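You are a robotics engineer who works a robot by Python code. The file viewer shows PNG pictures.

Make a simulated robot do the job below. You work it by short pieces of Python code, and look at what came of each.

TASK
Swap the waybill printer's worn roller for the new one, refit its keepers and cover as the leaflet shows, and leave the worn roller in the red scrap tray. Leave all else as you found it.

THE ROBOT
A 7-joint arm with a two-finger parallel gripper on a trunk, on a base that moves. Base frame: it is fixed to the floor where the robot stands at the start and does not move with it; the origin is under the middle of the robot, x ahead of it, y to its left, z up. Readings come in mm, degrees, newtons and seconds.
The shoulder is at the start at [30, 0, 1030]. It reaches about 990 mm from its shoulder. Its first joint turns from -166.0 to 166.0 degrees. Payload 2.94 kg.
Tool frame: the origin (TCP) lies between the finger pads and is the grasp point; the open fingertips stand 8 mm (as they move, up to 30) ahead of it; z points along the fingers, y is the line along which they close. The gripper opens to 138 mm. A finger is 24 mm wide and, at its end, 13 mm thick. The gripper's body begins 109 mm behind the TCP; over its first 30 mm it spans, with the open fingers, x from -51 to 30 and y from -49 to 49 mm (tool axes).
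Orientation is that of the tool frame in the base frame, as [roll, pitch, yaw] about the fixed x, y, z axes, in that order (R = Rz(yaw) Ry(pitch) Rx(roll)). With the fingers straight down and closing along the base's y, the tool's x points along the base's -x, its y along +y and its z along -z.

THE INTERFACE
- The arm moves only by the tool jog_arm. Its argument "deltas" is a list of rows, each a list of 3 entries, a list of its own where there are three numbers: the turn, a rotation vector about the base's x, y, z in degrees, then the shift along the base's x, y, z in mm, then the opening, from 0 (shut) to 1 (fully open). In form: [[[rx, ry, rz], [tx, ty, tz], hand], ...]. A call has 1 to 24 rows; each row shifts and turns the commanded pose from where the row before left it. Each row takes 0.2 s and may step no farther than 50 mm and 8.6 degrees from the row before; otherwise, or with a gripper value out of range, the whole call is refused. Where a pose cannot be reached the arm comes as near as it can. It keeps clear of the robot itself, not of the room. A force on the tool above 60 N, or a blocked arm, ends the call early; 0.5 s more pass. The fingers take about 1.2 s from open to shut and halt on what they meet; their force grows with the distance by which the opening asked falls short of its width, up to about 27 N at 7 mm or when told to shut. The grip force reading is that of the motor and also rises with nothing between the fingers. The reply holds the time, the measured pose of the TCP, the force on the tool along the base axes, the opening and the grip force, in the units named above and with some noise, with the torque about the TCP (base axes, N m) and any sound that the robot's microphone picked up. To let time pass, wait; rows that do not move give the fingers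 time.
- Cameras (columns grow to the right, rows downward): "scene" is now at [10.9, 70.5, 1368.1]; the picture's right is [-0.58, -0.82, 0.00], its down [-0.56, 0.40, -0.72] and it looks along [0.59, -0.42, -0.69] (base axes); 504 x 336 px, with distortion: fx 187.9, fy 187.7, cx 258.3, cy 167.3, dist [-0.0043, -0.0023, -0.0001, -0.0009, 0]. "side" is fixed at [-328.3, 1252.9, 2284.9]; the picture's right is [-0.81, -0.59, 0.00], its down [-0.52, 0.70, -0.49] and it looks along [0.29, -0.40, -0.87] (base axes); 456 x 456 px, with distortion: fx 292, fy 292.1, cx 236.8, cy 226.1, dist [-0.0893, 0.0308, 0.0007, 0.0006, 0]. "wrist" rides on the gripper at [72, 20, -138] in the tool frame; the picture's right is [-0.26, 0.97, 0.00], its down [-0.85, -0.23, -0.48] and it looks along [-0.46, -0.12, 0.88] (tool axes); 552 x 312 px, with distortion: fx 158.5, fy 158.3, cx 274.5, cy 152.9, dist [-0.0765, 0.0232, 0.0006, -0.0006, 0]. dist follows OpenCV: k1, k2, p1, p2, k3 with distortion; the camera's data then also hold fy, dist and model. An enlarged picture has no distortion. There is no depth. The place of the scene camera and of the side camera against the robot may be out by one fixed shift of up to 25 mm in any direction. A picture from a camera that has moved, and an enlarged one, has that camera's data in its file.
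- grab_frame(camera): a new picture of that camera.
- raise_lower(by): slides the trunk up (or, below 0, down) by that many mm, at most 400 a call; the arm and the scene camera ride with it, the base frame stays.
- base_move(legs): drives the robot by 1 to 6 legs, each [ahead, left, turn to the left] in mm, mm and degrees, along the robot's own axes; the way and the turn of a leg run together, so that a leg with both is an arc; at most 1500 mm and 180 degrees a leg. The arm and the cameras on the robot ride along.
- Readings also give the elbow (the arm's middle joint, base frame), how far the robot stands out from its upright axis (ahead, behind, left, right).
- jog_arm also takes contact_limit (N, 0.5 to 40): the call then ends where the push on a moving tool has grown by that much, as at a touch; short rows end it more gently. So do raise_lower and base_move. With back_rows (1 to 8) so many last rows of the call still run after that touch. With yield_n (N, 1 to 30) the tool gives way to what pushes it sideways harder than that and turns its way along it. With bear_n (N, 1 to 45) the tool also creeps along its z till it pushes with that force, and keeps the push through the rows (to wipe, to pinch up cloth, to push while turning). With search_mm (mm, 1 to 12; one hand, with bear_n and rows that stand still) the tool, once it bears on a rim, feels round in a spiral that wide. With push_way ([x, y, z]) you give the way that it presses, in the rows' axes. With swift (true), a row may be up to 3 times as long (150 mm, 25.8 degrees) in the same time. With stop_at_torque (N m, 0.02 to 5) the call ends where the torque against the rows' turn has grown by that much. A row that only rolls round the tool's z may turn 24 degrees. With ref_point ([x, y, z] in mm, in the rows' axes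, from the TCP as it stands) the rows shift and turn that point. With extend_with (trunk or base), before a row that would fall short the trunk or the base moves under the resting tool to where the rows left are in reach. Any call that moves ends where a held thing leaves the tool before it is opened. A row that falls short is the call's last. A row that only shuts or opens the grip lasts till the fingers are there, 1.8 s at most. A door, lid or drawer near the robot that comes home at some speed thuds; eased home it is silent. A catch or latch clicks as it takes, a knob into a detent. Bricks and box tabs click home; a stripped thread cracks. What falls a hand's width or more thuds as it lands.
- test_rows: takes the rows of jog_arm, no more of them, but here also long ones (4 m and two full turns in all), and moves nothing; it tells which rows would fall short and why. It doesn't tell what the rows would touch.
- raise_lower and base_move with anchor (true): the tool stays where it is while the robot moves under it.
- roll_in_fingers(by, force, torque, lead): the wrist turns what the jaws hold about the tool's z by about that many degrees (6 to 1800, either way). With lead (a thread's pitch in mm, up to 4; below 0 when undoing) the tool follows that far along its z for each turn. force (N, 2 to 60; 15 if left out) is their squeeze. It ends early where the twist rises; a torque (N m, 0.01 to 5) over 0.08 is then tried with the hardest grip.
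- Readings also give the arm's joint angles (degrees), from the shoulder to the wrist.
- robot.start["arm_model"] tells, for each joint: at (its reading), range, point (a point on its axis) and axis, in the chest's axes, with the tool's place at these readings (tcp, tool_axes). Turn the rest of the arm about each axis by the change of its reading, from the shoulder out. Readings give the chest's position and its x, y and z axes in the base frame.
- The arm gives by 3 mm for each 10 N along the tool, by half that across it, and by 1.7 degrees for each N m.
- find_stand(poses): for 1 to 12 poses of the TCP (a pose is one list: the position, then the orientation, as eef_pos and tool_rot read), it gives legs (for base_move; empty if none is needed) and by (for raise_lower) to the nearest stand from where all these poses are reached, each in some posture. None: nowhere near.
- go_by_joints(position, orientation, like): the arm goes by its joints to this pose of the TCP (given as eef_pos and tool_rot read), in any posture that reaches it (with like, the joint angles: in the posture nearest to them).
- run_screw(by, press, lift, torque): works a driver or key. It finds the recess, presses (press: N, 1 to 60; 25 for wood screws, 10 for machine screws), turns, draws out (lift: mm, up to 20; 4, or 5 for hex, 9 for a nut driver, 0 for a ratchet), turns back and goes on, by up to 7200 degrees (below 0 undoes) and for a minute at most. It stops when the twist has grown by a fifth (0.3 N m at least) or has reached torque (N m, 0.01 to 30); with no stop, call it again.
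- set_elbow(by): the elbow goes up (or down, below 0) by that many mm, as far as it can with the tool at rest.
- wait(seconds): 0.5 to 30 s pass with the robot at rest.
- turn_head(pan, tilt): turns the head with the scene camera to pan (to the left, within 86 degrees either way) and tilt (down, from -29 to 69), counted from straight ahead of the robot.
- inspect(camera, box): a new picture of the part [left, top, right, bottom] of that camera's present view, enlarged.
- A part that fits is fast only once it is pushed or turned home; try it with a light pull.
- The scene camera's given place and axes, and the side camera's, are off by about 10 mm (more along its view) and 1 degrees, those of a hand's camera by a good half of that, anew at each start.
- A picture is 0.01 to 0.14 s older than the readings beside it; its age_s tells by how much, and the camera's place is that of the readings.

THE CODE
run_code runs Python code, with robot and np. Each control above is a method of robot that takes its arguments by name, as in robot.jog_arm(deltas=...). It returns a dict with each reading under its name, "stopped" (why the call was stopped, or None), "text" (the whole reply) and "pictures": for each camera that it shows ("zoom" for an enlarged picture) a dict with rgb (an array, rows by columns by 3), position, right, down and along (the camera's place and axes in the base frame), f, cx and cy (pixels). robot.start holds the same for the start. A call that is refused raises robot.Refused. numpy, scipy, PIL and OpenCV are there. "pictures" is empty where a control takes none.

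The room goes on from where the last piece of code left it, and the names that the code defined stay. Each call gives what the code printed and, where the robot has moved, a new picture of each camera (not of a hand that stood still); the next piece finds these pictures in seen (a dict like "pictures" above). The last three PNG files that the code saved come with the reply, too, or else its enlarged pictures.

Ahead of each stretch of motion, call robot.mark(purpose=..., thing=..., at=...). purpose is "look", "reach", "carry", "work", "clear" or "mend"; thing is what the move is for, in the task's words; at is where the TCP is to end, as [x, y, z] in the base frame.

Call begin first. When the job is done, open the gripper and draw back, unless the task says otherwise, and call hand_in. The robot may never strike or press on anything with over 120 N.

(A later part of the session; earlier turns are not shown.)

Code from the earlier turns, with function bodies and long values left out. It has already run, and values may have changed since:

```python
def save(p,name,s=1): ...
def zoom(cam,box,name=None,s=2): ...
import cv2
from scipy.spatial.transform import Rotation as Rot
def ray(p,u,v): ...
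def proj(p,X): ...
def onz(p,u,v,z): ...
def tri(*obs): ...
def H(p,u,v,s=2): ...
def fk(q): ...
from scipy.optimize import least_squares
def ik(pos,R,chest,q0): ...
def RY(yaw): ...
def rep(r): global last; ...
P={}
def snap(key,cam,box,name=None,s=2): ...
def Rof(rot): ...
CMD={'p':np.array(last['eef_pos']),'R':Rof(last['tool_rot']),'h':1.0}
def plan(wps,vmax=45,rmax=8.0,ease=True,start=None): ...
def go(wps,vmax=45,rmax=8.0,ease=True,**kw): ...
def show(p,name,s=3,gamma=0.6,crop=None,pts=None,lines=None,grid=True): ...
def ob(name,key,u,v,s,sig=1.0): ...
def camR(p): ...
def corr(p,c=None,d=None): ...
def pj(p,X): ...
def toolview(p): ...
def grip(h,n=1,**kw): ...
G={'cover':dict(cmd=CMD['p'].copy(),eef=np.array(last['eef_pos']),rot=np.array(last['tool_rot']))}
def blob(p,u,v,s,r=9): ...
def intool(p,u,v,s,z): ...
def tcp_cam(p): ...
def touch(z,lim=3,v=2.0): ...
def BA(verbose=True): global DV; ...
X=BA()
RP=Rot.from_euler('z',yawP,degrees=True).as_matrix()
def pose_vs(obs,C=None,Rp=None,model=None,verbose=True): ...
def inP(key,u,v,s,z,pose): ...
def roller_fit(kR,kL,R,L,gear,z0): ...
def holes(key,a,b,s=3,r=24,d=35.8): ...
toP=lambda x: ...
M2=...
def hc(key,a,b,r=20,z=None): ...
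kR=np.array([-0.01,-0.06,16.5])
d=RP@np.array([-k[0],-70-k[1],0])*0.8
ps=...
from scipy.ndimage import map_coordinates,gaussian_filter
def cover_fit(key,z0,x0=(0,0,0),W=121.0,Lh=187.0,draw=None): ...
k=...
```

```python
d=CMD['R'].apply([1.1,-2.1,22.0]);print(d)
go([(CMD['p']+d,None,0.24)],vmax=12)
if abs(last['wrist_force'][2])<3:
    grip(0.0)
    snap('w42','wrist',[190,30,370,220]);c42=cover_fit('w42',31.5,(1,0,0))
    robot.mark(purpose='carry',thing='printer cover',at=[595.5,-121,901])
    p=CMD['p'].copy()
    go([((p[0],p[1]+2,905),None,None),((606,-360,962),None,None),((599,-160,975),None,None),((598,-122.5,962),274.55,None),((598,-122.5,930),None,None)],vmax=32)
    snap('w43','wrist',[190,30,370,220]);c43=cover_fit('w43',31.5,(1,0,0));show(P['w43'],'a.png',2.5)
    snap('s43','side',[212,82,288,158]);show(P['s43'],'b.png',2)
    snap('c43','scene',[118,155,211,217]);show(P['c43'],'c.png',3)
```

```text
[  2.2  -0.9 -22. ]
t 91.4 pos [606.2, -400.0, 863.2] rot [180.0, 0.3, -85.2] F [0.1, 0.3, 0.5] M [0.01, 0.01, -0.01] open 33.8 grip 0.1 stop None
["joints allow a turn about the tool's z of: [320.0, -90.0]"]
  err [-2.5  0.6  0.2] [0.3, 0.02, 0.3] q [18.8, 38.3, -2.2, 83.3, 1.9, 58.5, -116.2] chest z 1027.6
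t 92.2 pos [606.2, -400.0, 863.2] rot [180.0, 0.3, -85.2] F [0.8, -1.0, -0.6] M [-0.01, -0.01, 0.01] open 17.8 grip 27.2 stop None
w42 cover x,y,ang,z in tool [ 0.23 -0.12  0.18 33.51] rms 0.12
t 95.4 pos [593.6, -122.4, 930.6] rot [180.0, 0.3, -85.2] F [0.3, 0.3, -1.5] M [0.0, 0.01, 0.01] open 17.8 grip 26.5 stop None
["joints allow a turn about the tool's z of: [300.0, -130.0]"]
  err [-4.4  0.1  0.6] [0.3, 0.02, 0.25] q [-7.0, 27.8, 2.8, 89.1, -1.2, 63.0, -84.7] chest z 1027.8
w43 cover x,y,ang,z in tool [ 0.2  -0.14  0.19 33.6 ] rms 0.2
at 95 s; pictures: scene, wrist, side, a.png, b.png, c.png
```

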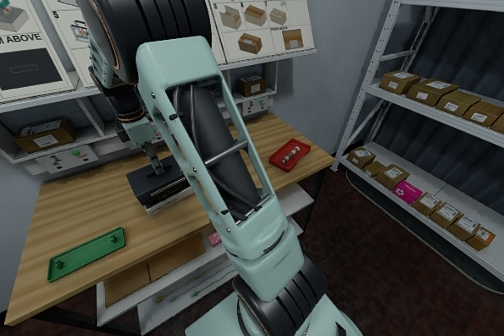

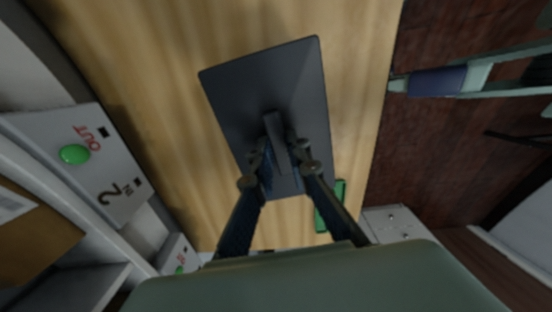

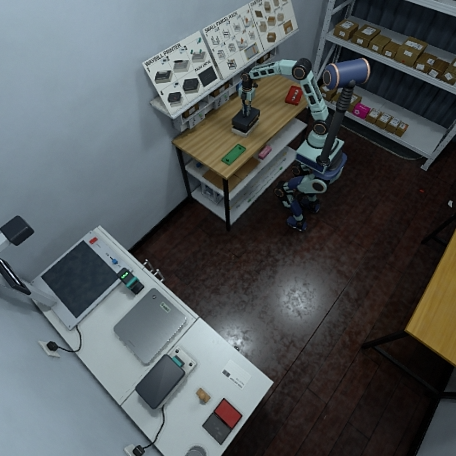

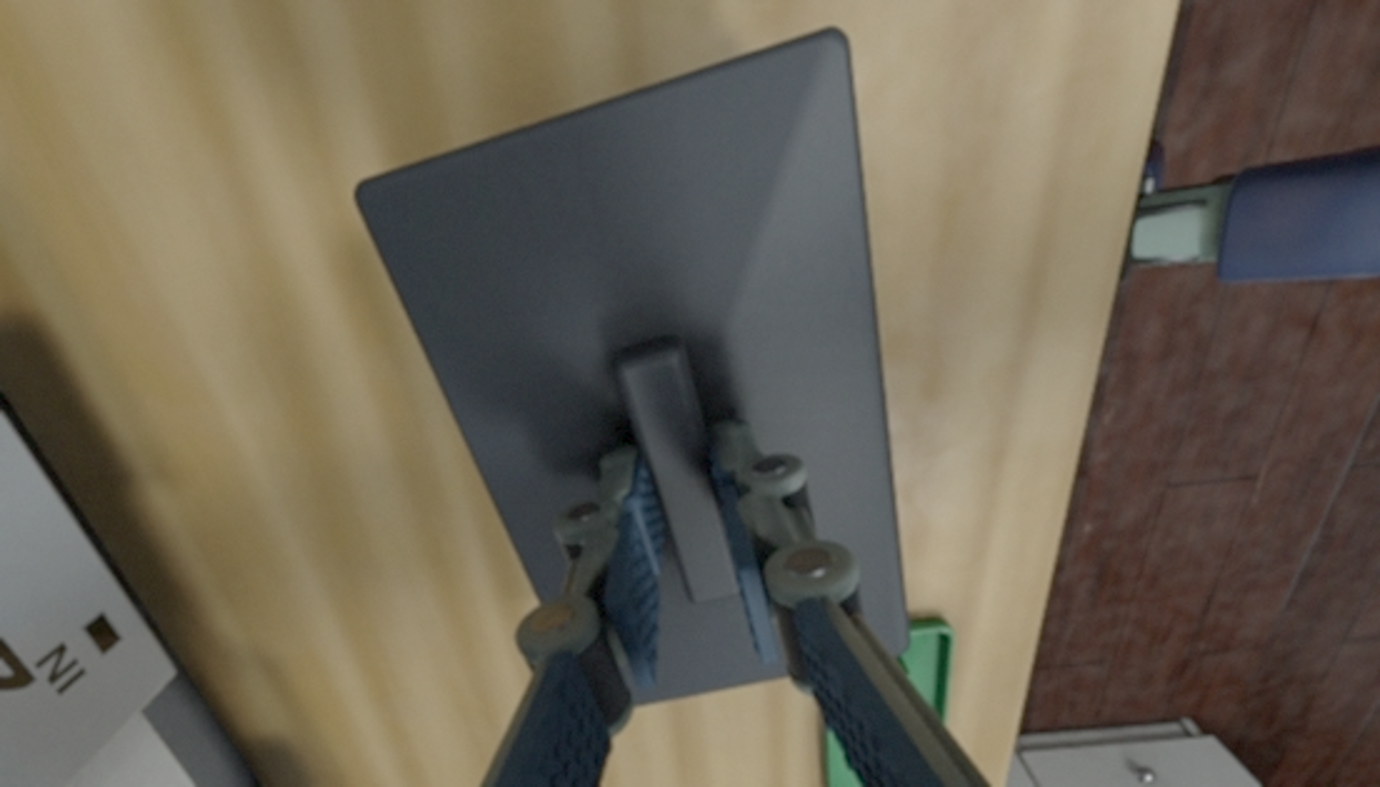

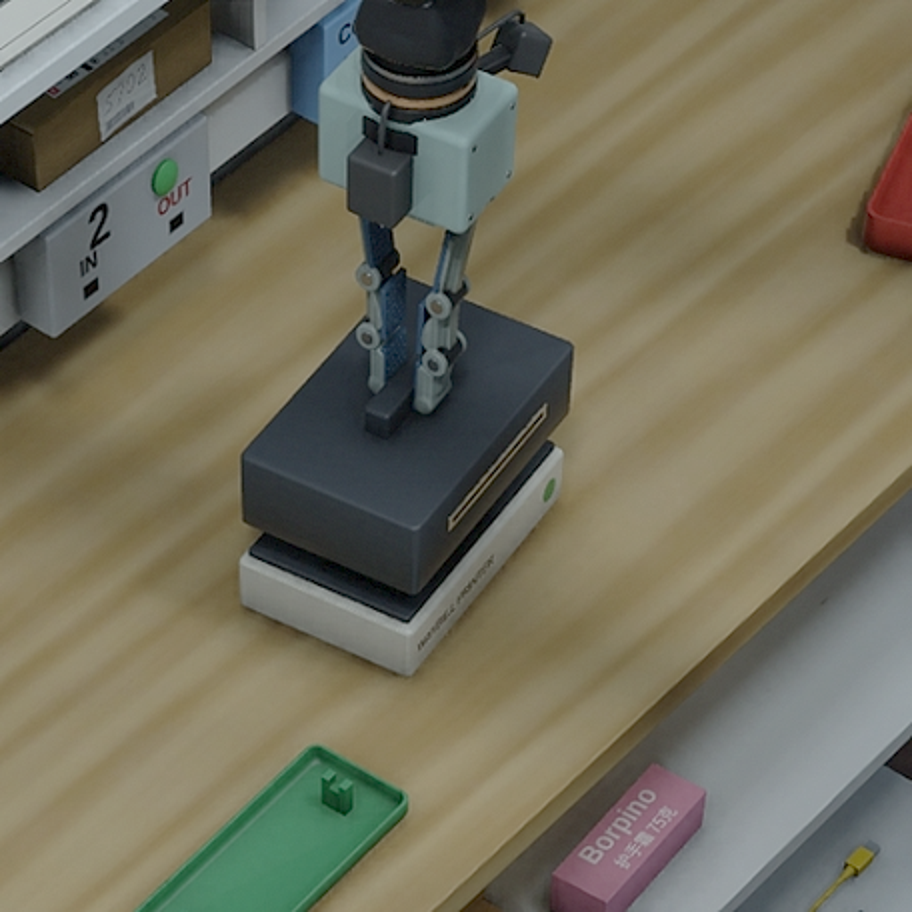

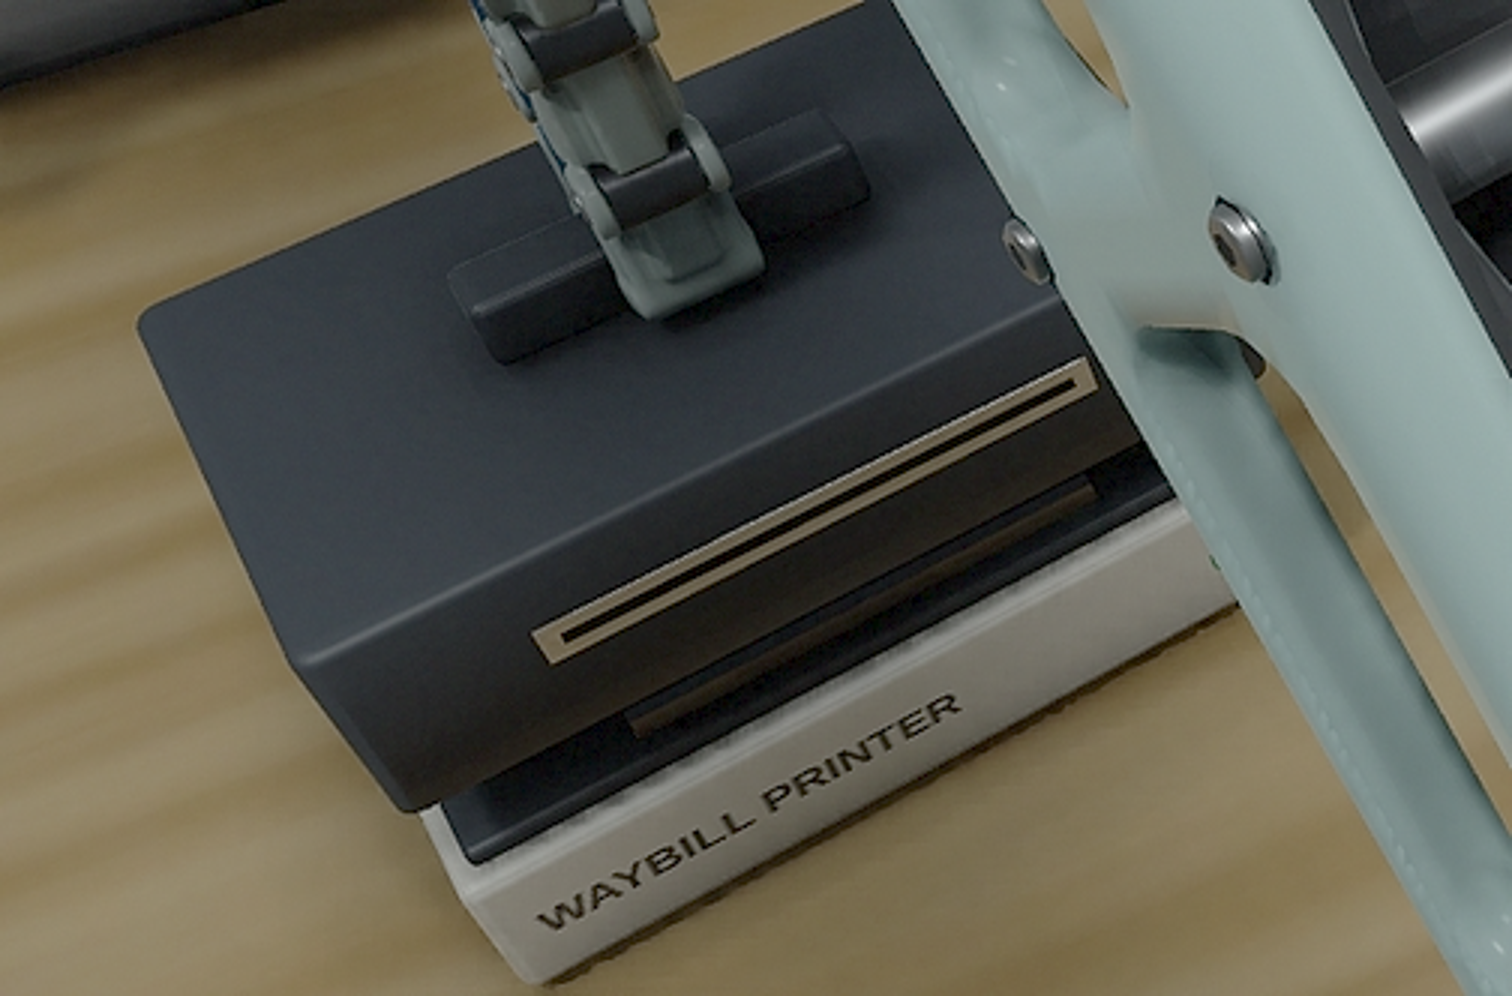

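```python
def match(k0,k1,uv0,uv1,h=9,rng=7):
    a=np.asarray(P[k0]['rgb']).astype(np.float32).mean(2);b=np.asarray(P[k1]['rgb']).astype(np.float32).mean(2)
    S=6
    def patch(im,c,hh):
        t=np.arange(-hh*S,hh*S+1)/S;yy,xx=np.meshgrid(t+c[1],t+c[0],indexing='ij');return map_coordinates(im,[yy,xx],order=3).astype(np.float32)
    r=cv2.matchTemplate(patch(b,uv1,h+rng),patch(a,uv0,h),cv2.TM_CCOEFF_NORMED);_,mx,_,loc=cv2.minMaxLoc(r)
    return np.array(uv1)+np.array(loc)/S-rng,mx
def cover_off(ks,kc,d0):
    rows=[]
    for k0,k1,Xs,ref in [('s3',ks,[X['slotL_top']+[0,-3,-4],X['slotR_top']+[0,3,-4],X['BLtop'],X['FRtop'],X['FLtop']],X['green']),('c1_pr',kc,[X['slotL_top']+[0,-3,-4],X['slotR_top']+[0,3,-4],X['BLtop'],X['FLtop']],np.array([528.5,-60,800.]))]:
        q0,q1=corr(P[k0]),corr(P[k1])
        m,sc=match(k0,k1,pj(q0,ref)[0],pj(q1,ref)[0],h=14 if k0[0]=='c' else 7);sh=m-pj(q1,ref)[0]
        for x in Xs:
            m,sc=match(k0,k1,pj(q0,x)[0],pj(q1,x+d0)[0]+sh,h=8)
            if sc>0.85: rows.append((q1,x,m-sh,sc))
    cc=np.array([595.9,-120.7,867])
    def f(y): return np.concatenate([pj(q,Rot.from_euler('z',y[3],degrees=True).apply(x-cc)+cc+y[:3])[0]-m for q,x,m,sc in rows])
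    s=least_squares(f,np.r_[d0,0],loss='soft_l1',f_scale=.4)
    with np.printoptions(precision=2): print('cover offset from its first seat',s.x,'n',len(rows),'res',s.fun)
    return s.x
o43=cover_off('s43','c43',np.array([-1.5,-1,27]))
a=G['cover']['eef'];b=tcp_cam(P['w4']);print('by readings',(np.array(last['eef_pos'])+tcp_cam(P['w43']))/2+Rof(last['tool_rot']).apply([.2,-.14,33.6])-((a+b)/2+Rof(G['cover']['rot']).apply([1.71,-.52,31.24])))
```

```text
cover offset from its first seat [-2.15 -0.63 29.01  0.05] n 8 res [-0.11 -0.12  0.03 -0.18 -0.07 -0.09  0.02 -0.4  -0.26 -0.12  0.1   0.27
  0.09  0.11 -0.09  0.12]
by readings [-2.5  0.5 27.7]
at 95 s; pictures: none, as the robot has not moved
```

```python
p=CMD['p']+[1.8,0.4,0]
go([(p+[0,0,-7],None,None),(p+[0,0,-19.5],None,None)],vmax=7)
snap('s44','side',[212,82,288,158]);show(P['s44'],'b.png',2)
snap('c44','scene',[118,155,211,217]);show(P['c44'],'c.png',3)
o44=cover_off('s44','c44',np.array([0,0,9.5]))
```

```text
t 96.8 pos [597.0, -121.8, 910.7] rot [180.0, 0.3, -85.2] F [-0.1, 0.6, -1.7] M [0.01, 0.01, -0.02] open 17.8 grip 27.3 stop None
["joints allow a turn about the tool's z of: [300.0, -130.0]"]
  err [-2.8  0.3  0.2] [0.3, 0.02, 0.25] q [-6.9, 29.6, 2.8, 89.7, -1.3, 60.6, -84.6] chest z 1027.8
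cover offset from its first seat [ 1.7  -0.62  8.07  0.06] n 8 res [-0.17  0.04  0.06 -0.27 -0.1  -0.19  0.01 -0.25 -0.14 -0.12  0.05  0.09
  0.09  0.12 -0.05  0.21]
at 97 s; pictures: scene, wrist, side, b.png, c.png
```

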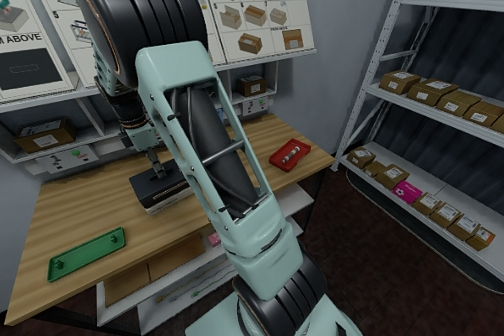

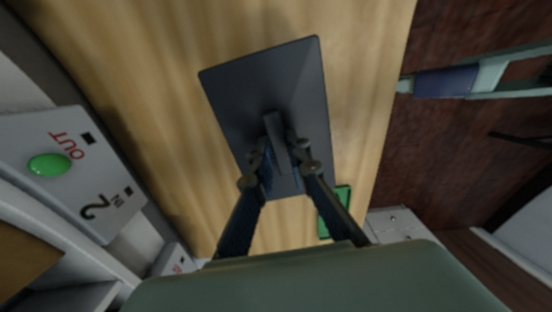

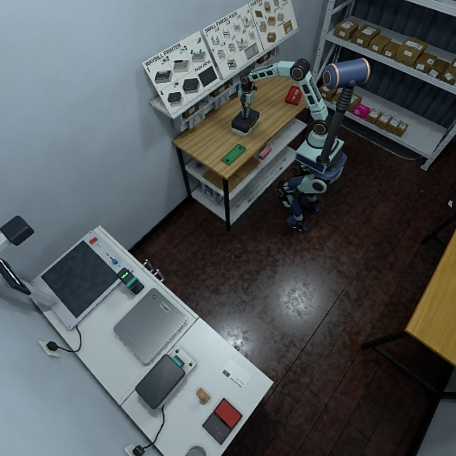

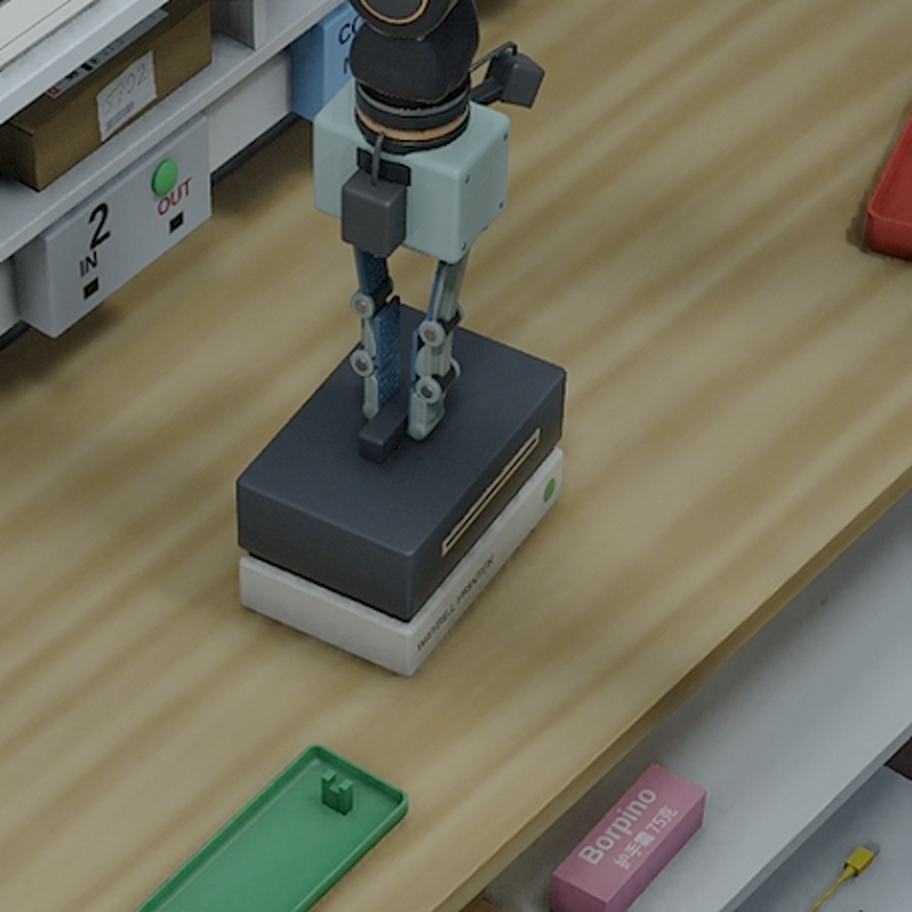

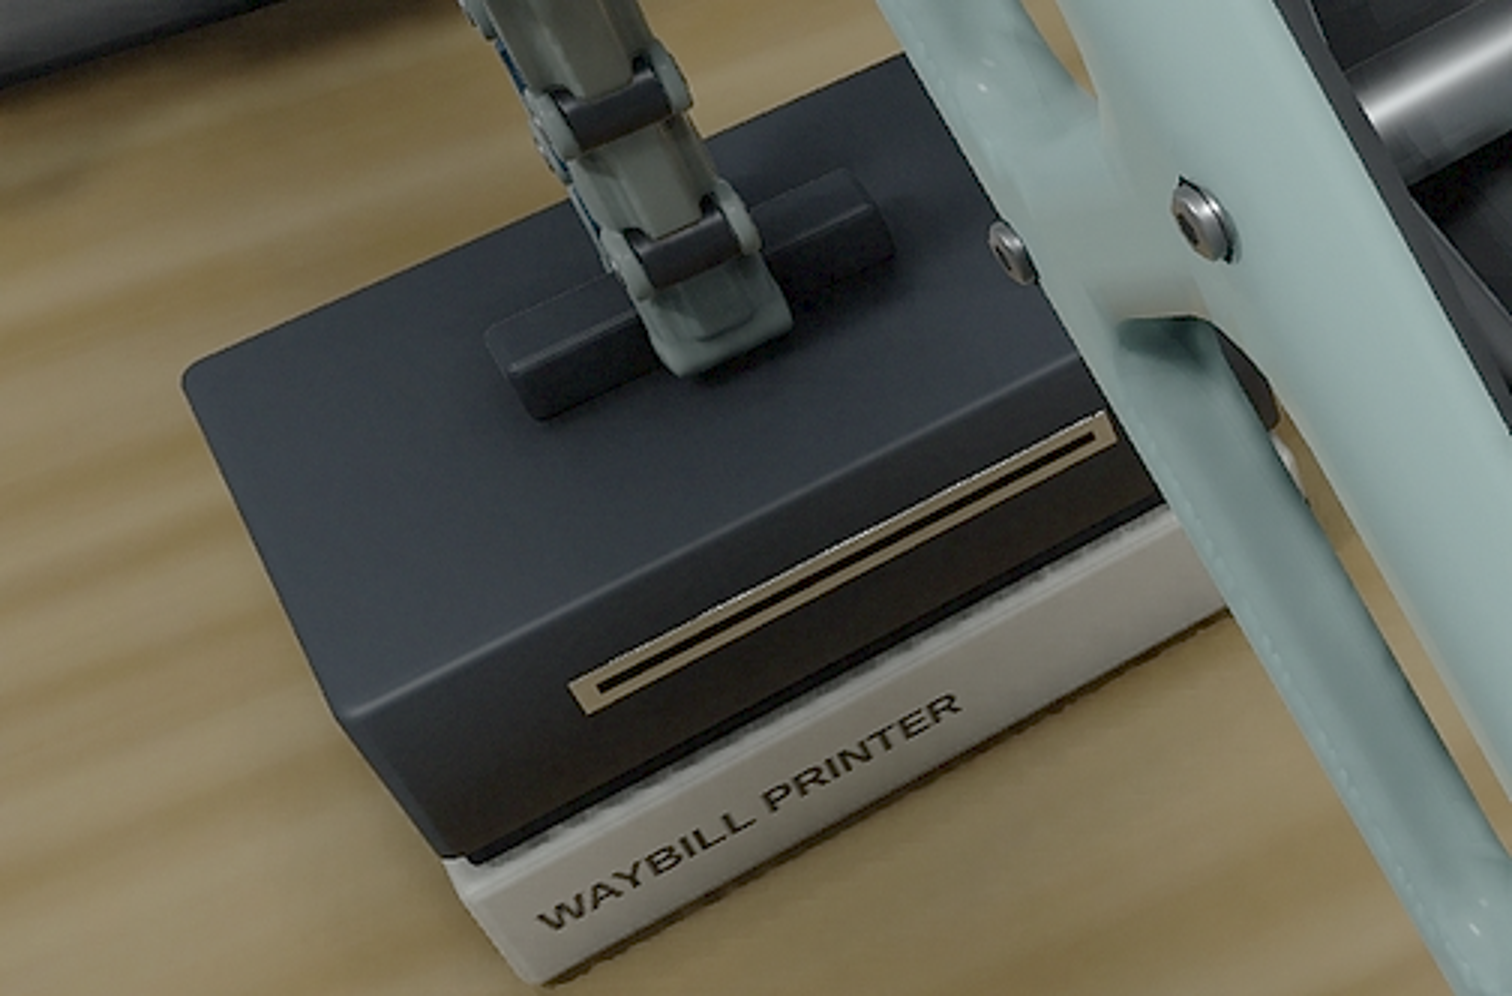

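```python
robot.mark(purpose='work',thing='printer cover',at=[595.5,-121,902.5])
p=CMD['p']+[-1.3,0.5,0]
r=go([(p+[0,0,-1.0],None,None),(p+[0,0,-14],None,None)],vmax=1.3,ease=False,contact_limit=15)
if r['stopped']: CMD['p']=np.array([p[0],p[1],r['eef_pos'][2]])
snap('s45','side',[212,82,288,158]);show(P['s45'],'b.png',2)
snap('c45','scene',[118,155,211,217]);show(P['c45'],'c.png',3)
o45=cover_off('s45','c45',np.array([0,0,1.]))
```

```text
t 99.5 pos [596.3, -120.7, 902.8] rot [-179.9, 0.3, -85.2] F [-2.1, 0.1, 12.2] M [-0.13, 0.18, 0.0] open 17.8 grip 26.8 stop None
["joints allow a turn about the tool's z of: [300.0, -130.0]"]
  err [-2.2  0.9  6.3] [0.31, -0.08, 0.25] q [-7.0, 30.1, 2.9, 90.5, -1.4, 59.4, -84.4] chest z 1028.0
cover offset from its first seat [-0.58  0.07  0.24  0.13] n 8 res [-0.02  0.2  -0.05  0.12  0.11  0.03  0.06 -0.06  0.05  0.07  0.04 -0.09
 -0.05 -0.03 -0.02 -0.09]
at 100 s; pictures: scene, wrist, side, b.png, c.png
```

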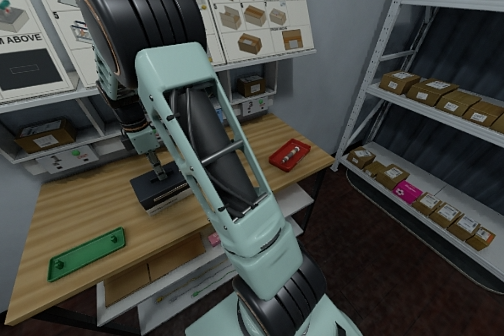

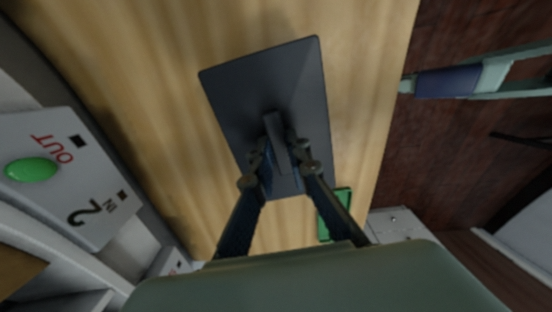

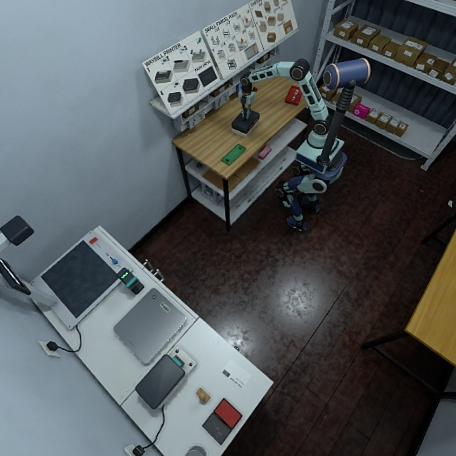

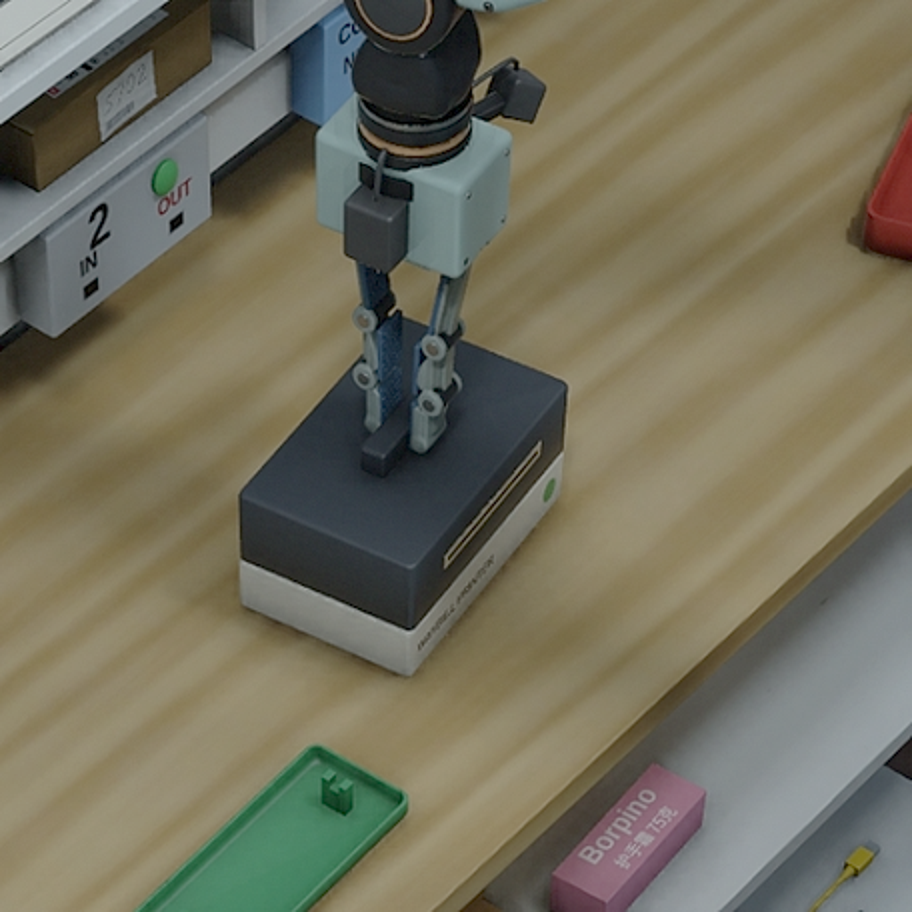

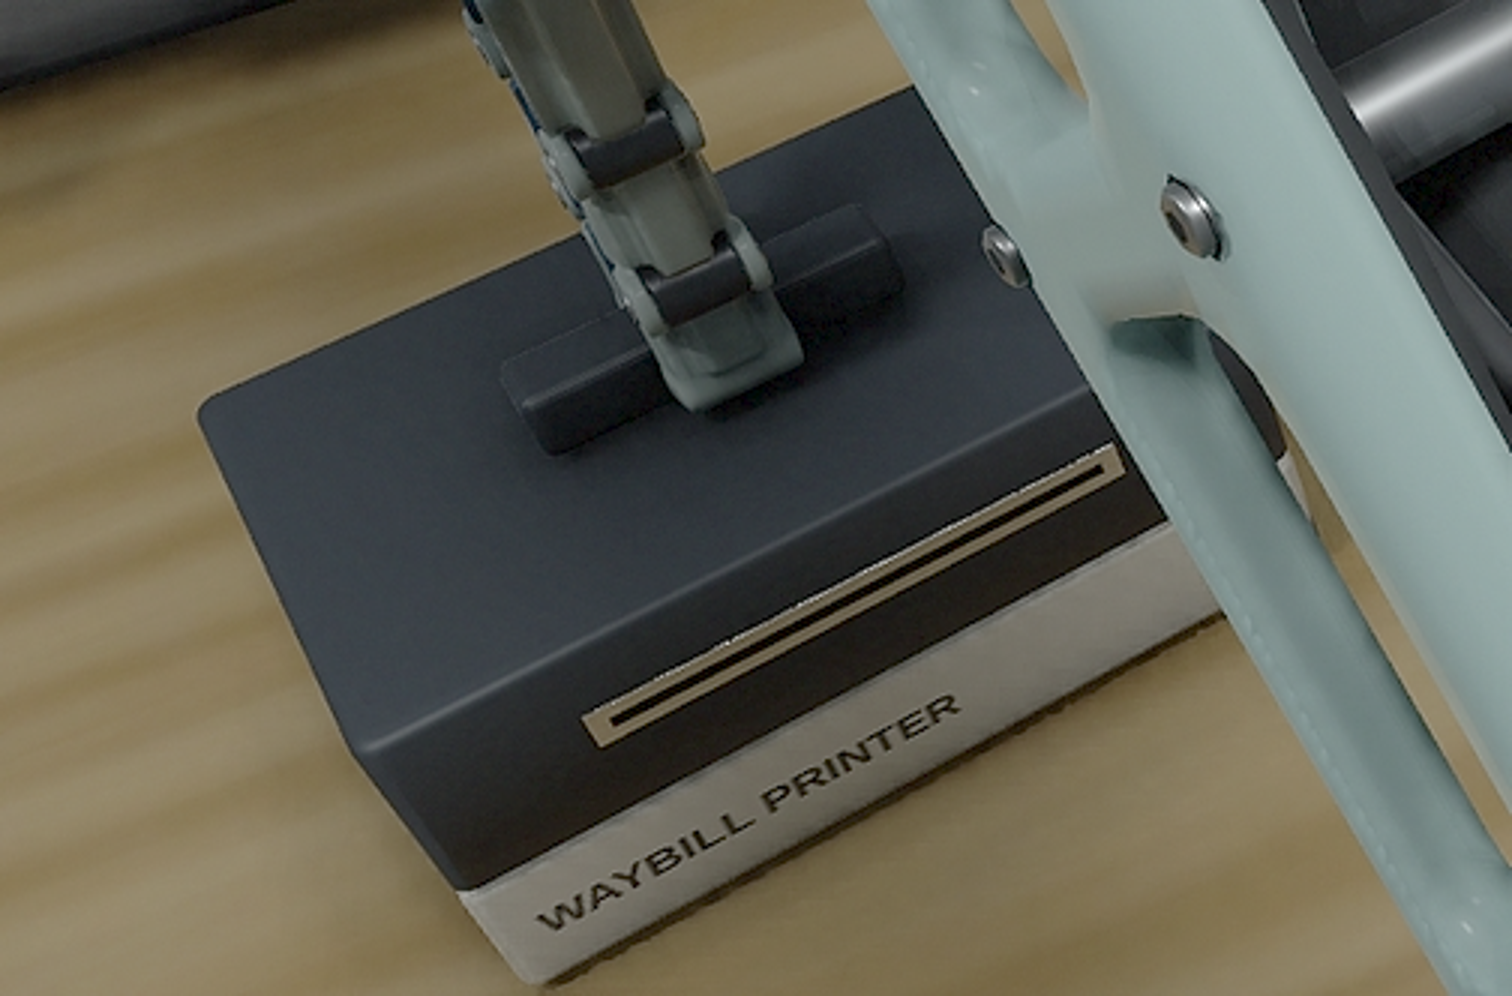

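```python
robot.mark(purpose='clear',thing='printer cover',at=[470,-270,1010])
r=rep(robot.jog_arm(deltas=[[[0,0,0],[0,0,4],0.0],[[0,0,0],[0,0,0],0.28]]));CMD['p']=CMD['p']+[0,0,4];CMD['h']=0.28
print(r['text'].split('\n')[-1])
p=CMD['p'].copy()
go([((p[0],p[1],940),None,0.35),((570,-150,985),None,0.7),((470,-270,1010),None,1.0)],vmax=38)
snap('s46','side',[212,82,288,158])
snap('c46','scene',[118,155,211,217]);show(P['c46'],'c.png',3)
o46=cover_off('s46','c46',np.array([0,0,0.]))
snap('s46_all','side',[205,70,315,180]);show(P['s46_all'],'b.png',2)
snap('s46_red','side',[262,60,338,136]);show(P['s46_red'],'a.png',2)
```

```text
t 100.3 pos [597.5, -120.7, 899.8] rot [-179.9, 0.2, -85.2] F [0.5, -0.1, -0.2] M [0.03, 0.0, 0.02] open 38.3 grip 0.0 stop None
head pan, tilt: [-35.4, 43.6]
t 102.3 pos [469.6, -267.9, 1010.7] rot [-179.7, 0.2, -85.6] F [1.0, -0.6, -0.2] M [0.0, 0.02, 0.02] open 137.8 grip 0.1 stop None
["joints allow a turn about the tool's z of: [280.0, -70.0]"]
  err [-0.4  2.1  0.7] [0.22, -0.28, -0.15] q [7.1, 4.5, -2.2, 107.9, 0.5, 67.4, -103.9] chest z 1027.8
cover offset from its first seat [-0.7   0.09  0.31  0.09] n 9 res [ 0.04  0.23  0.09  0.17  0.14  0.17  0.22 -0.02 -0.25  0.25  0.14 -0.13
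  0.03 -0.23 -0.12 -0.08 -0.08 -0.02]
at 102 s; pictures: scene, wrist, side, c.png, b.png, a.png
```

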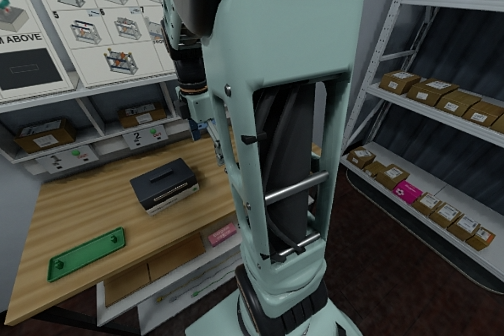

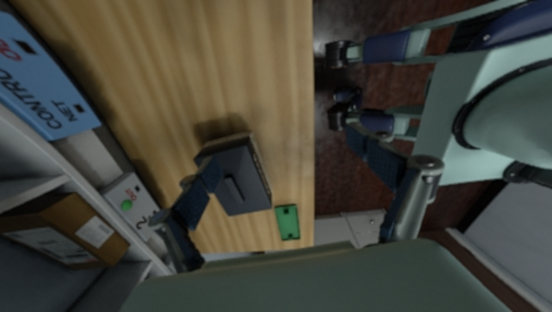

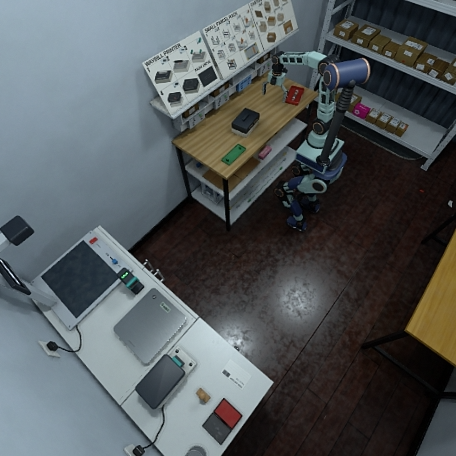

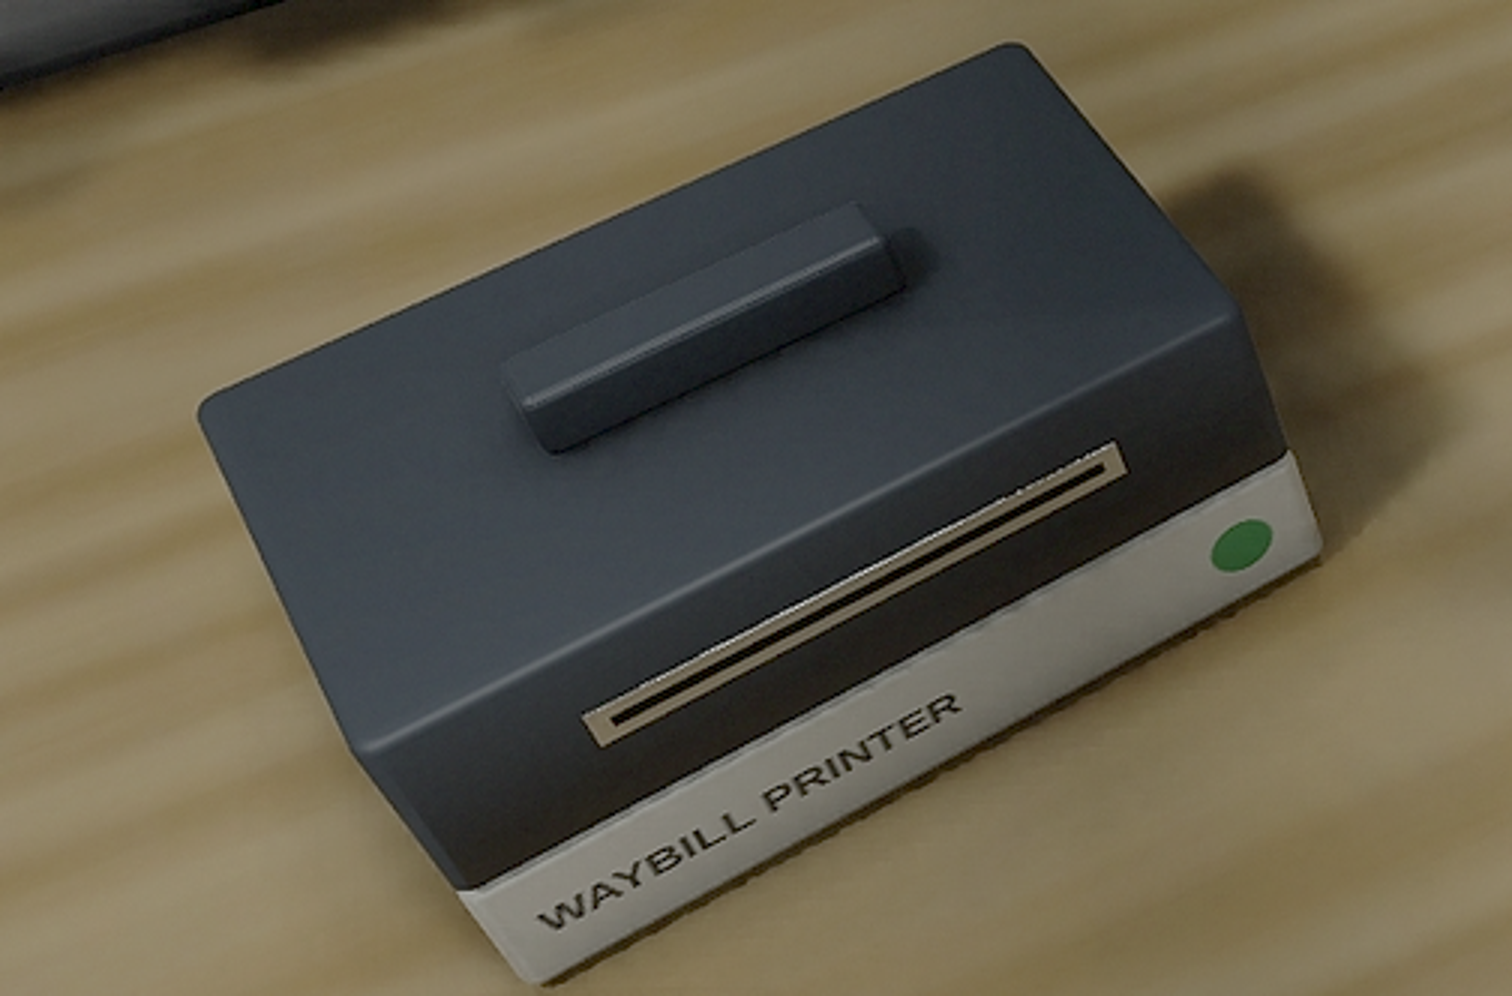

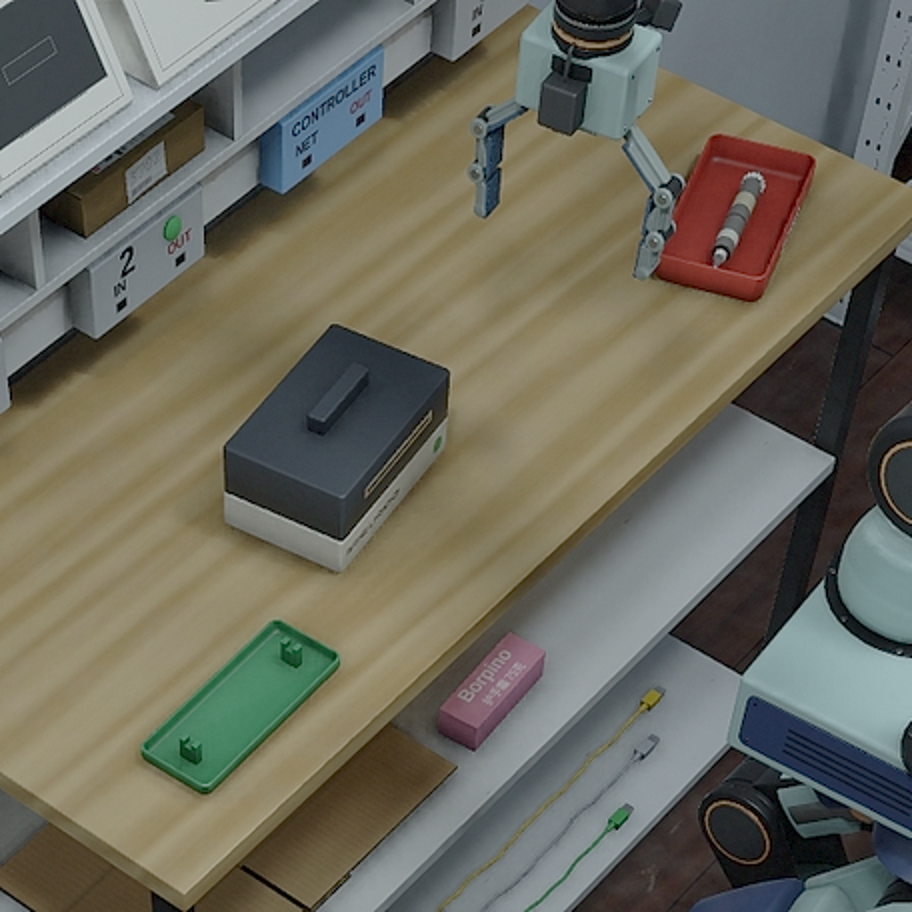

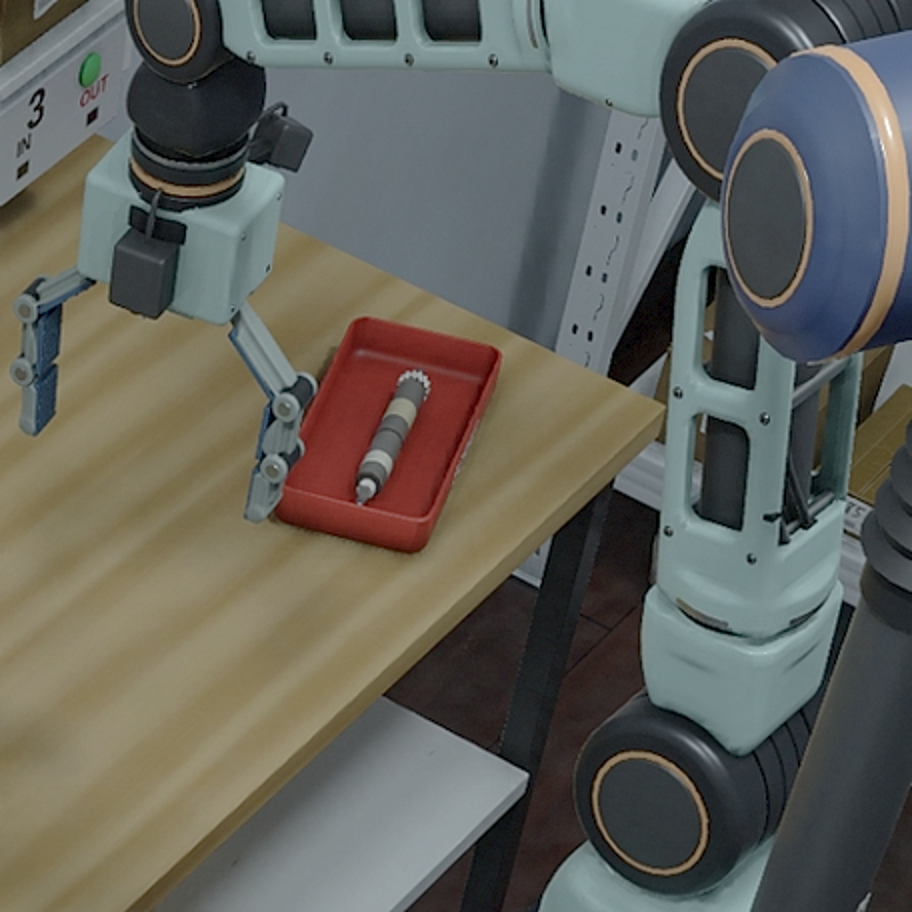

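Request:
hand_in()

```text
Handed in.
```

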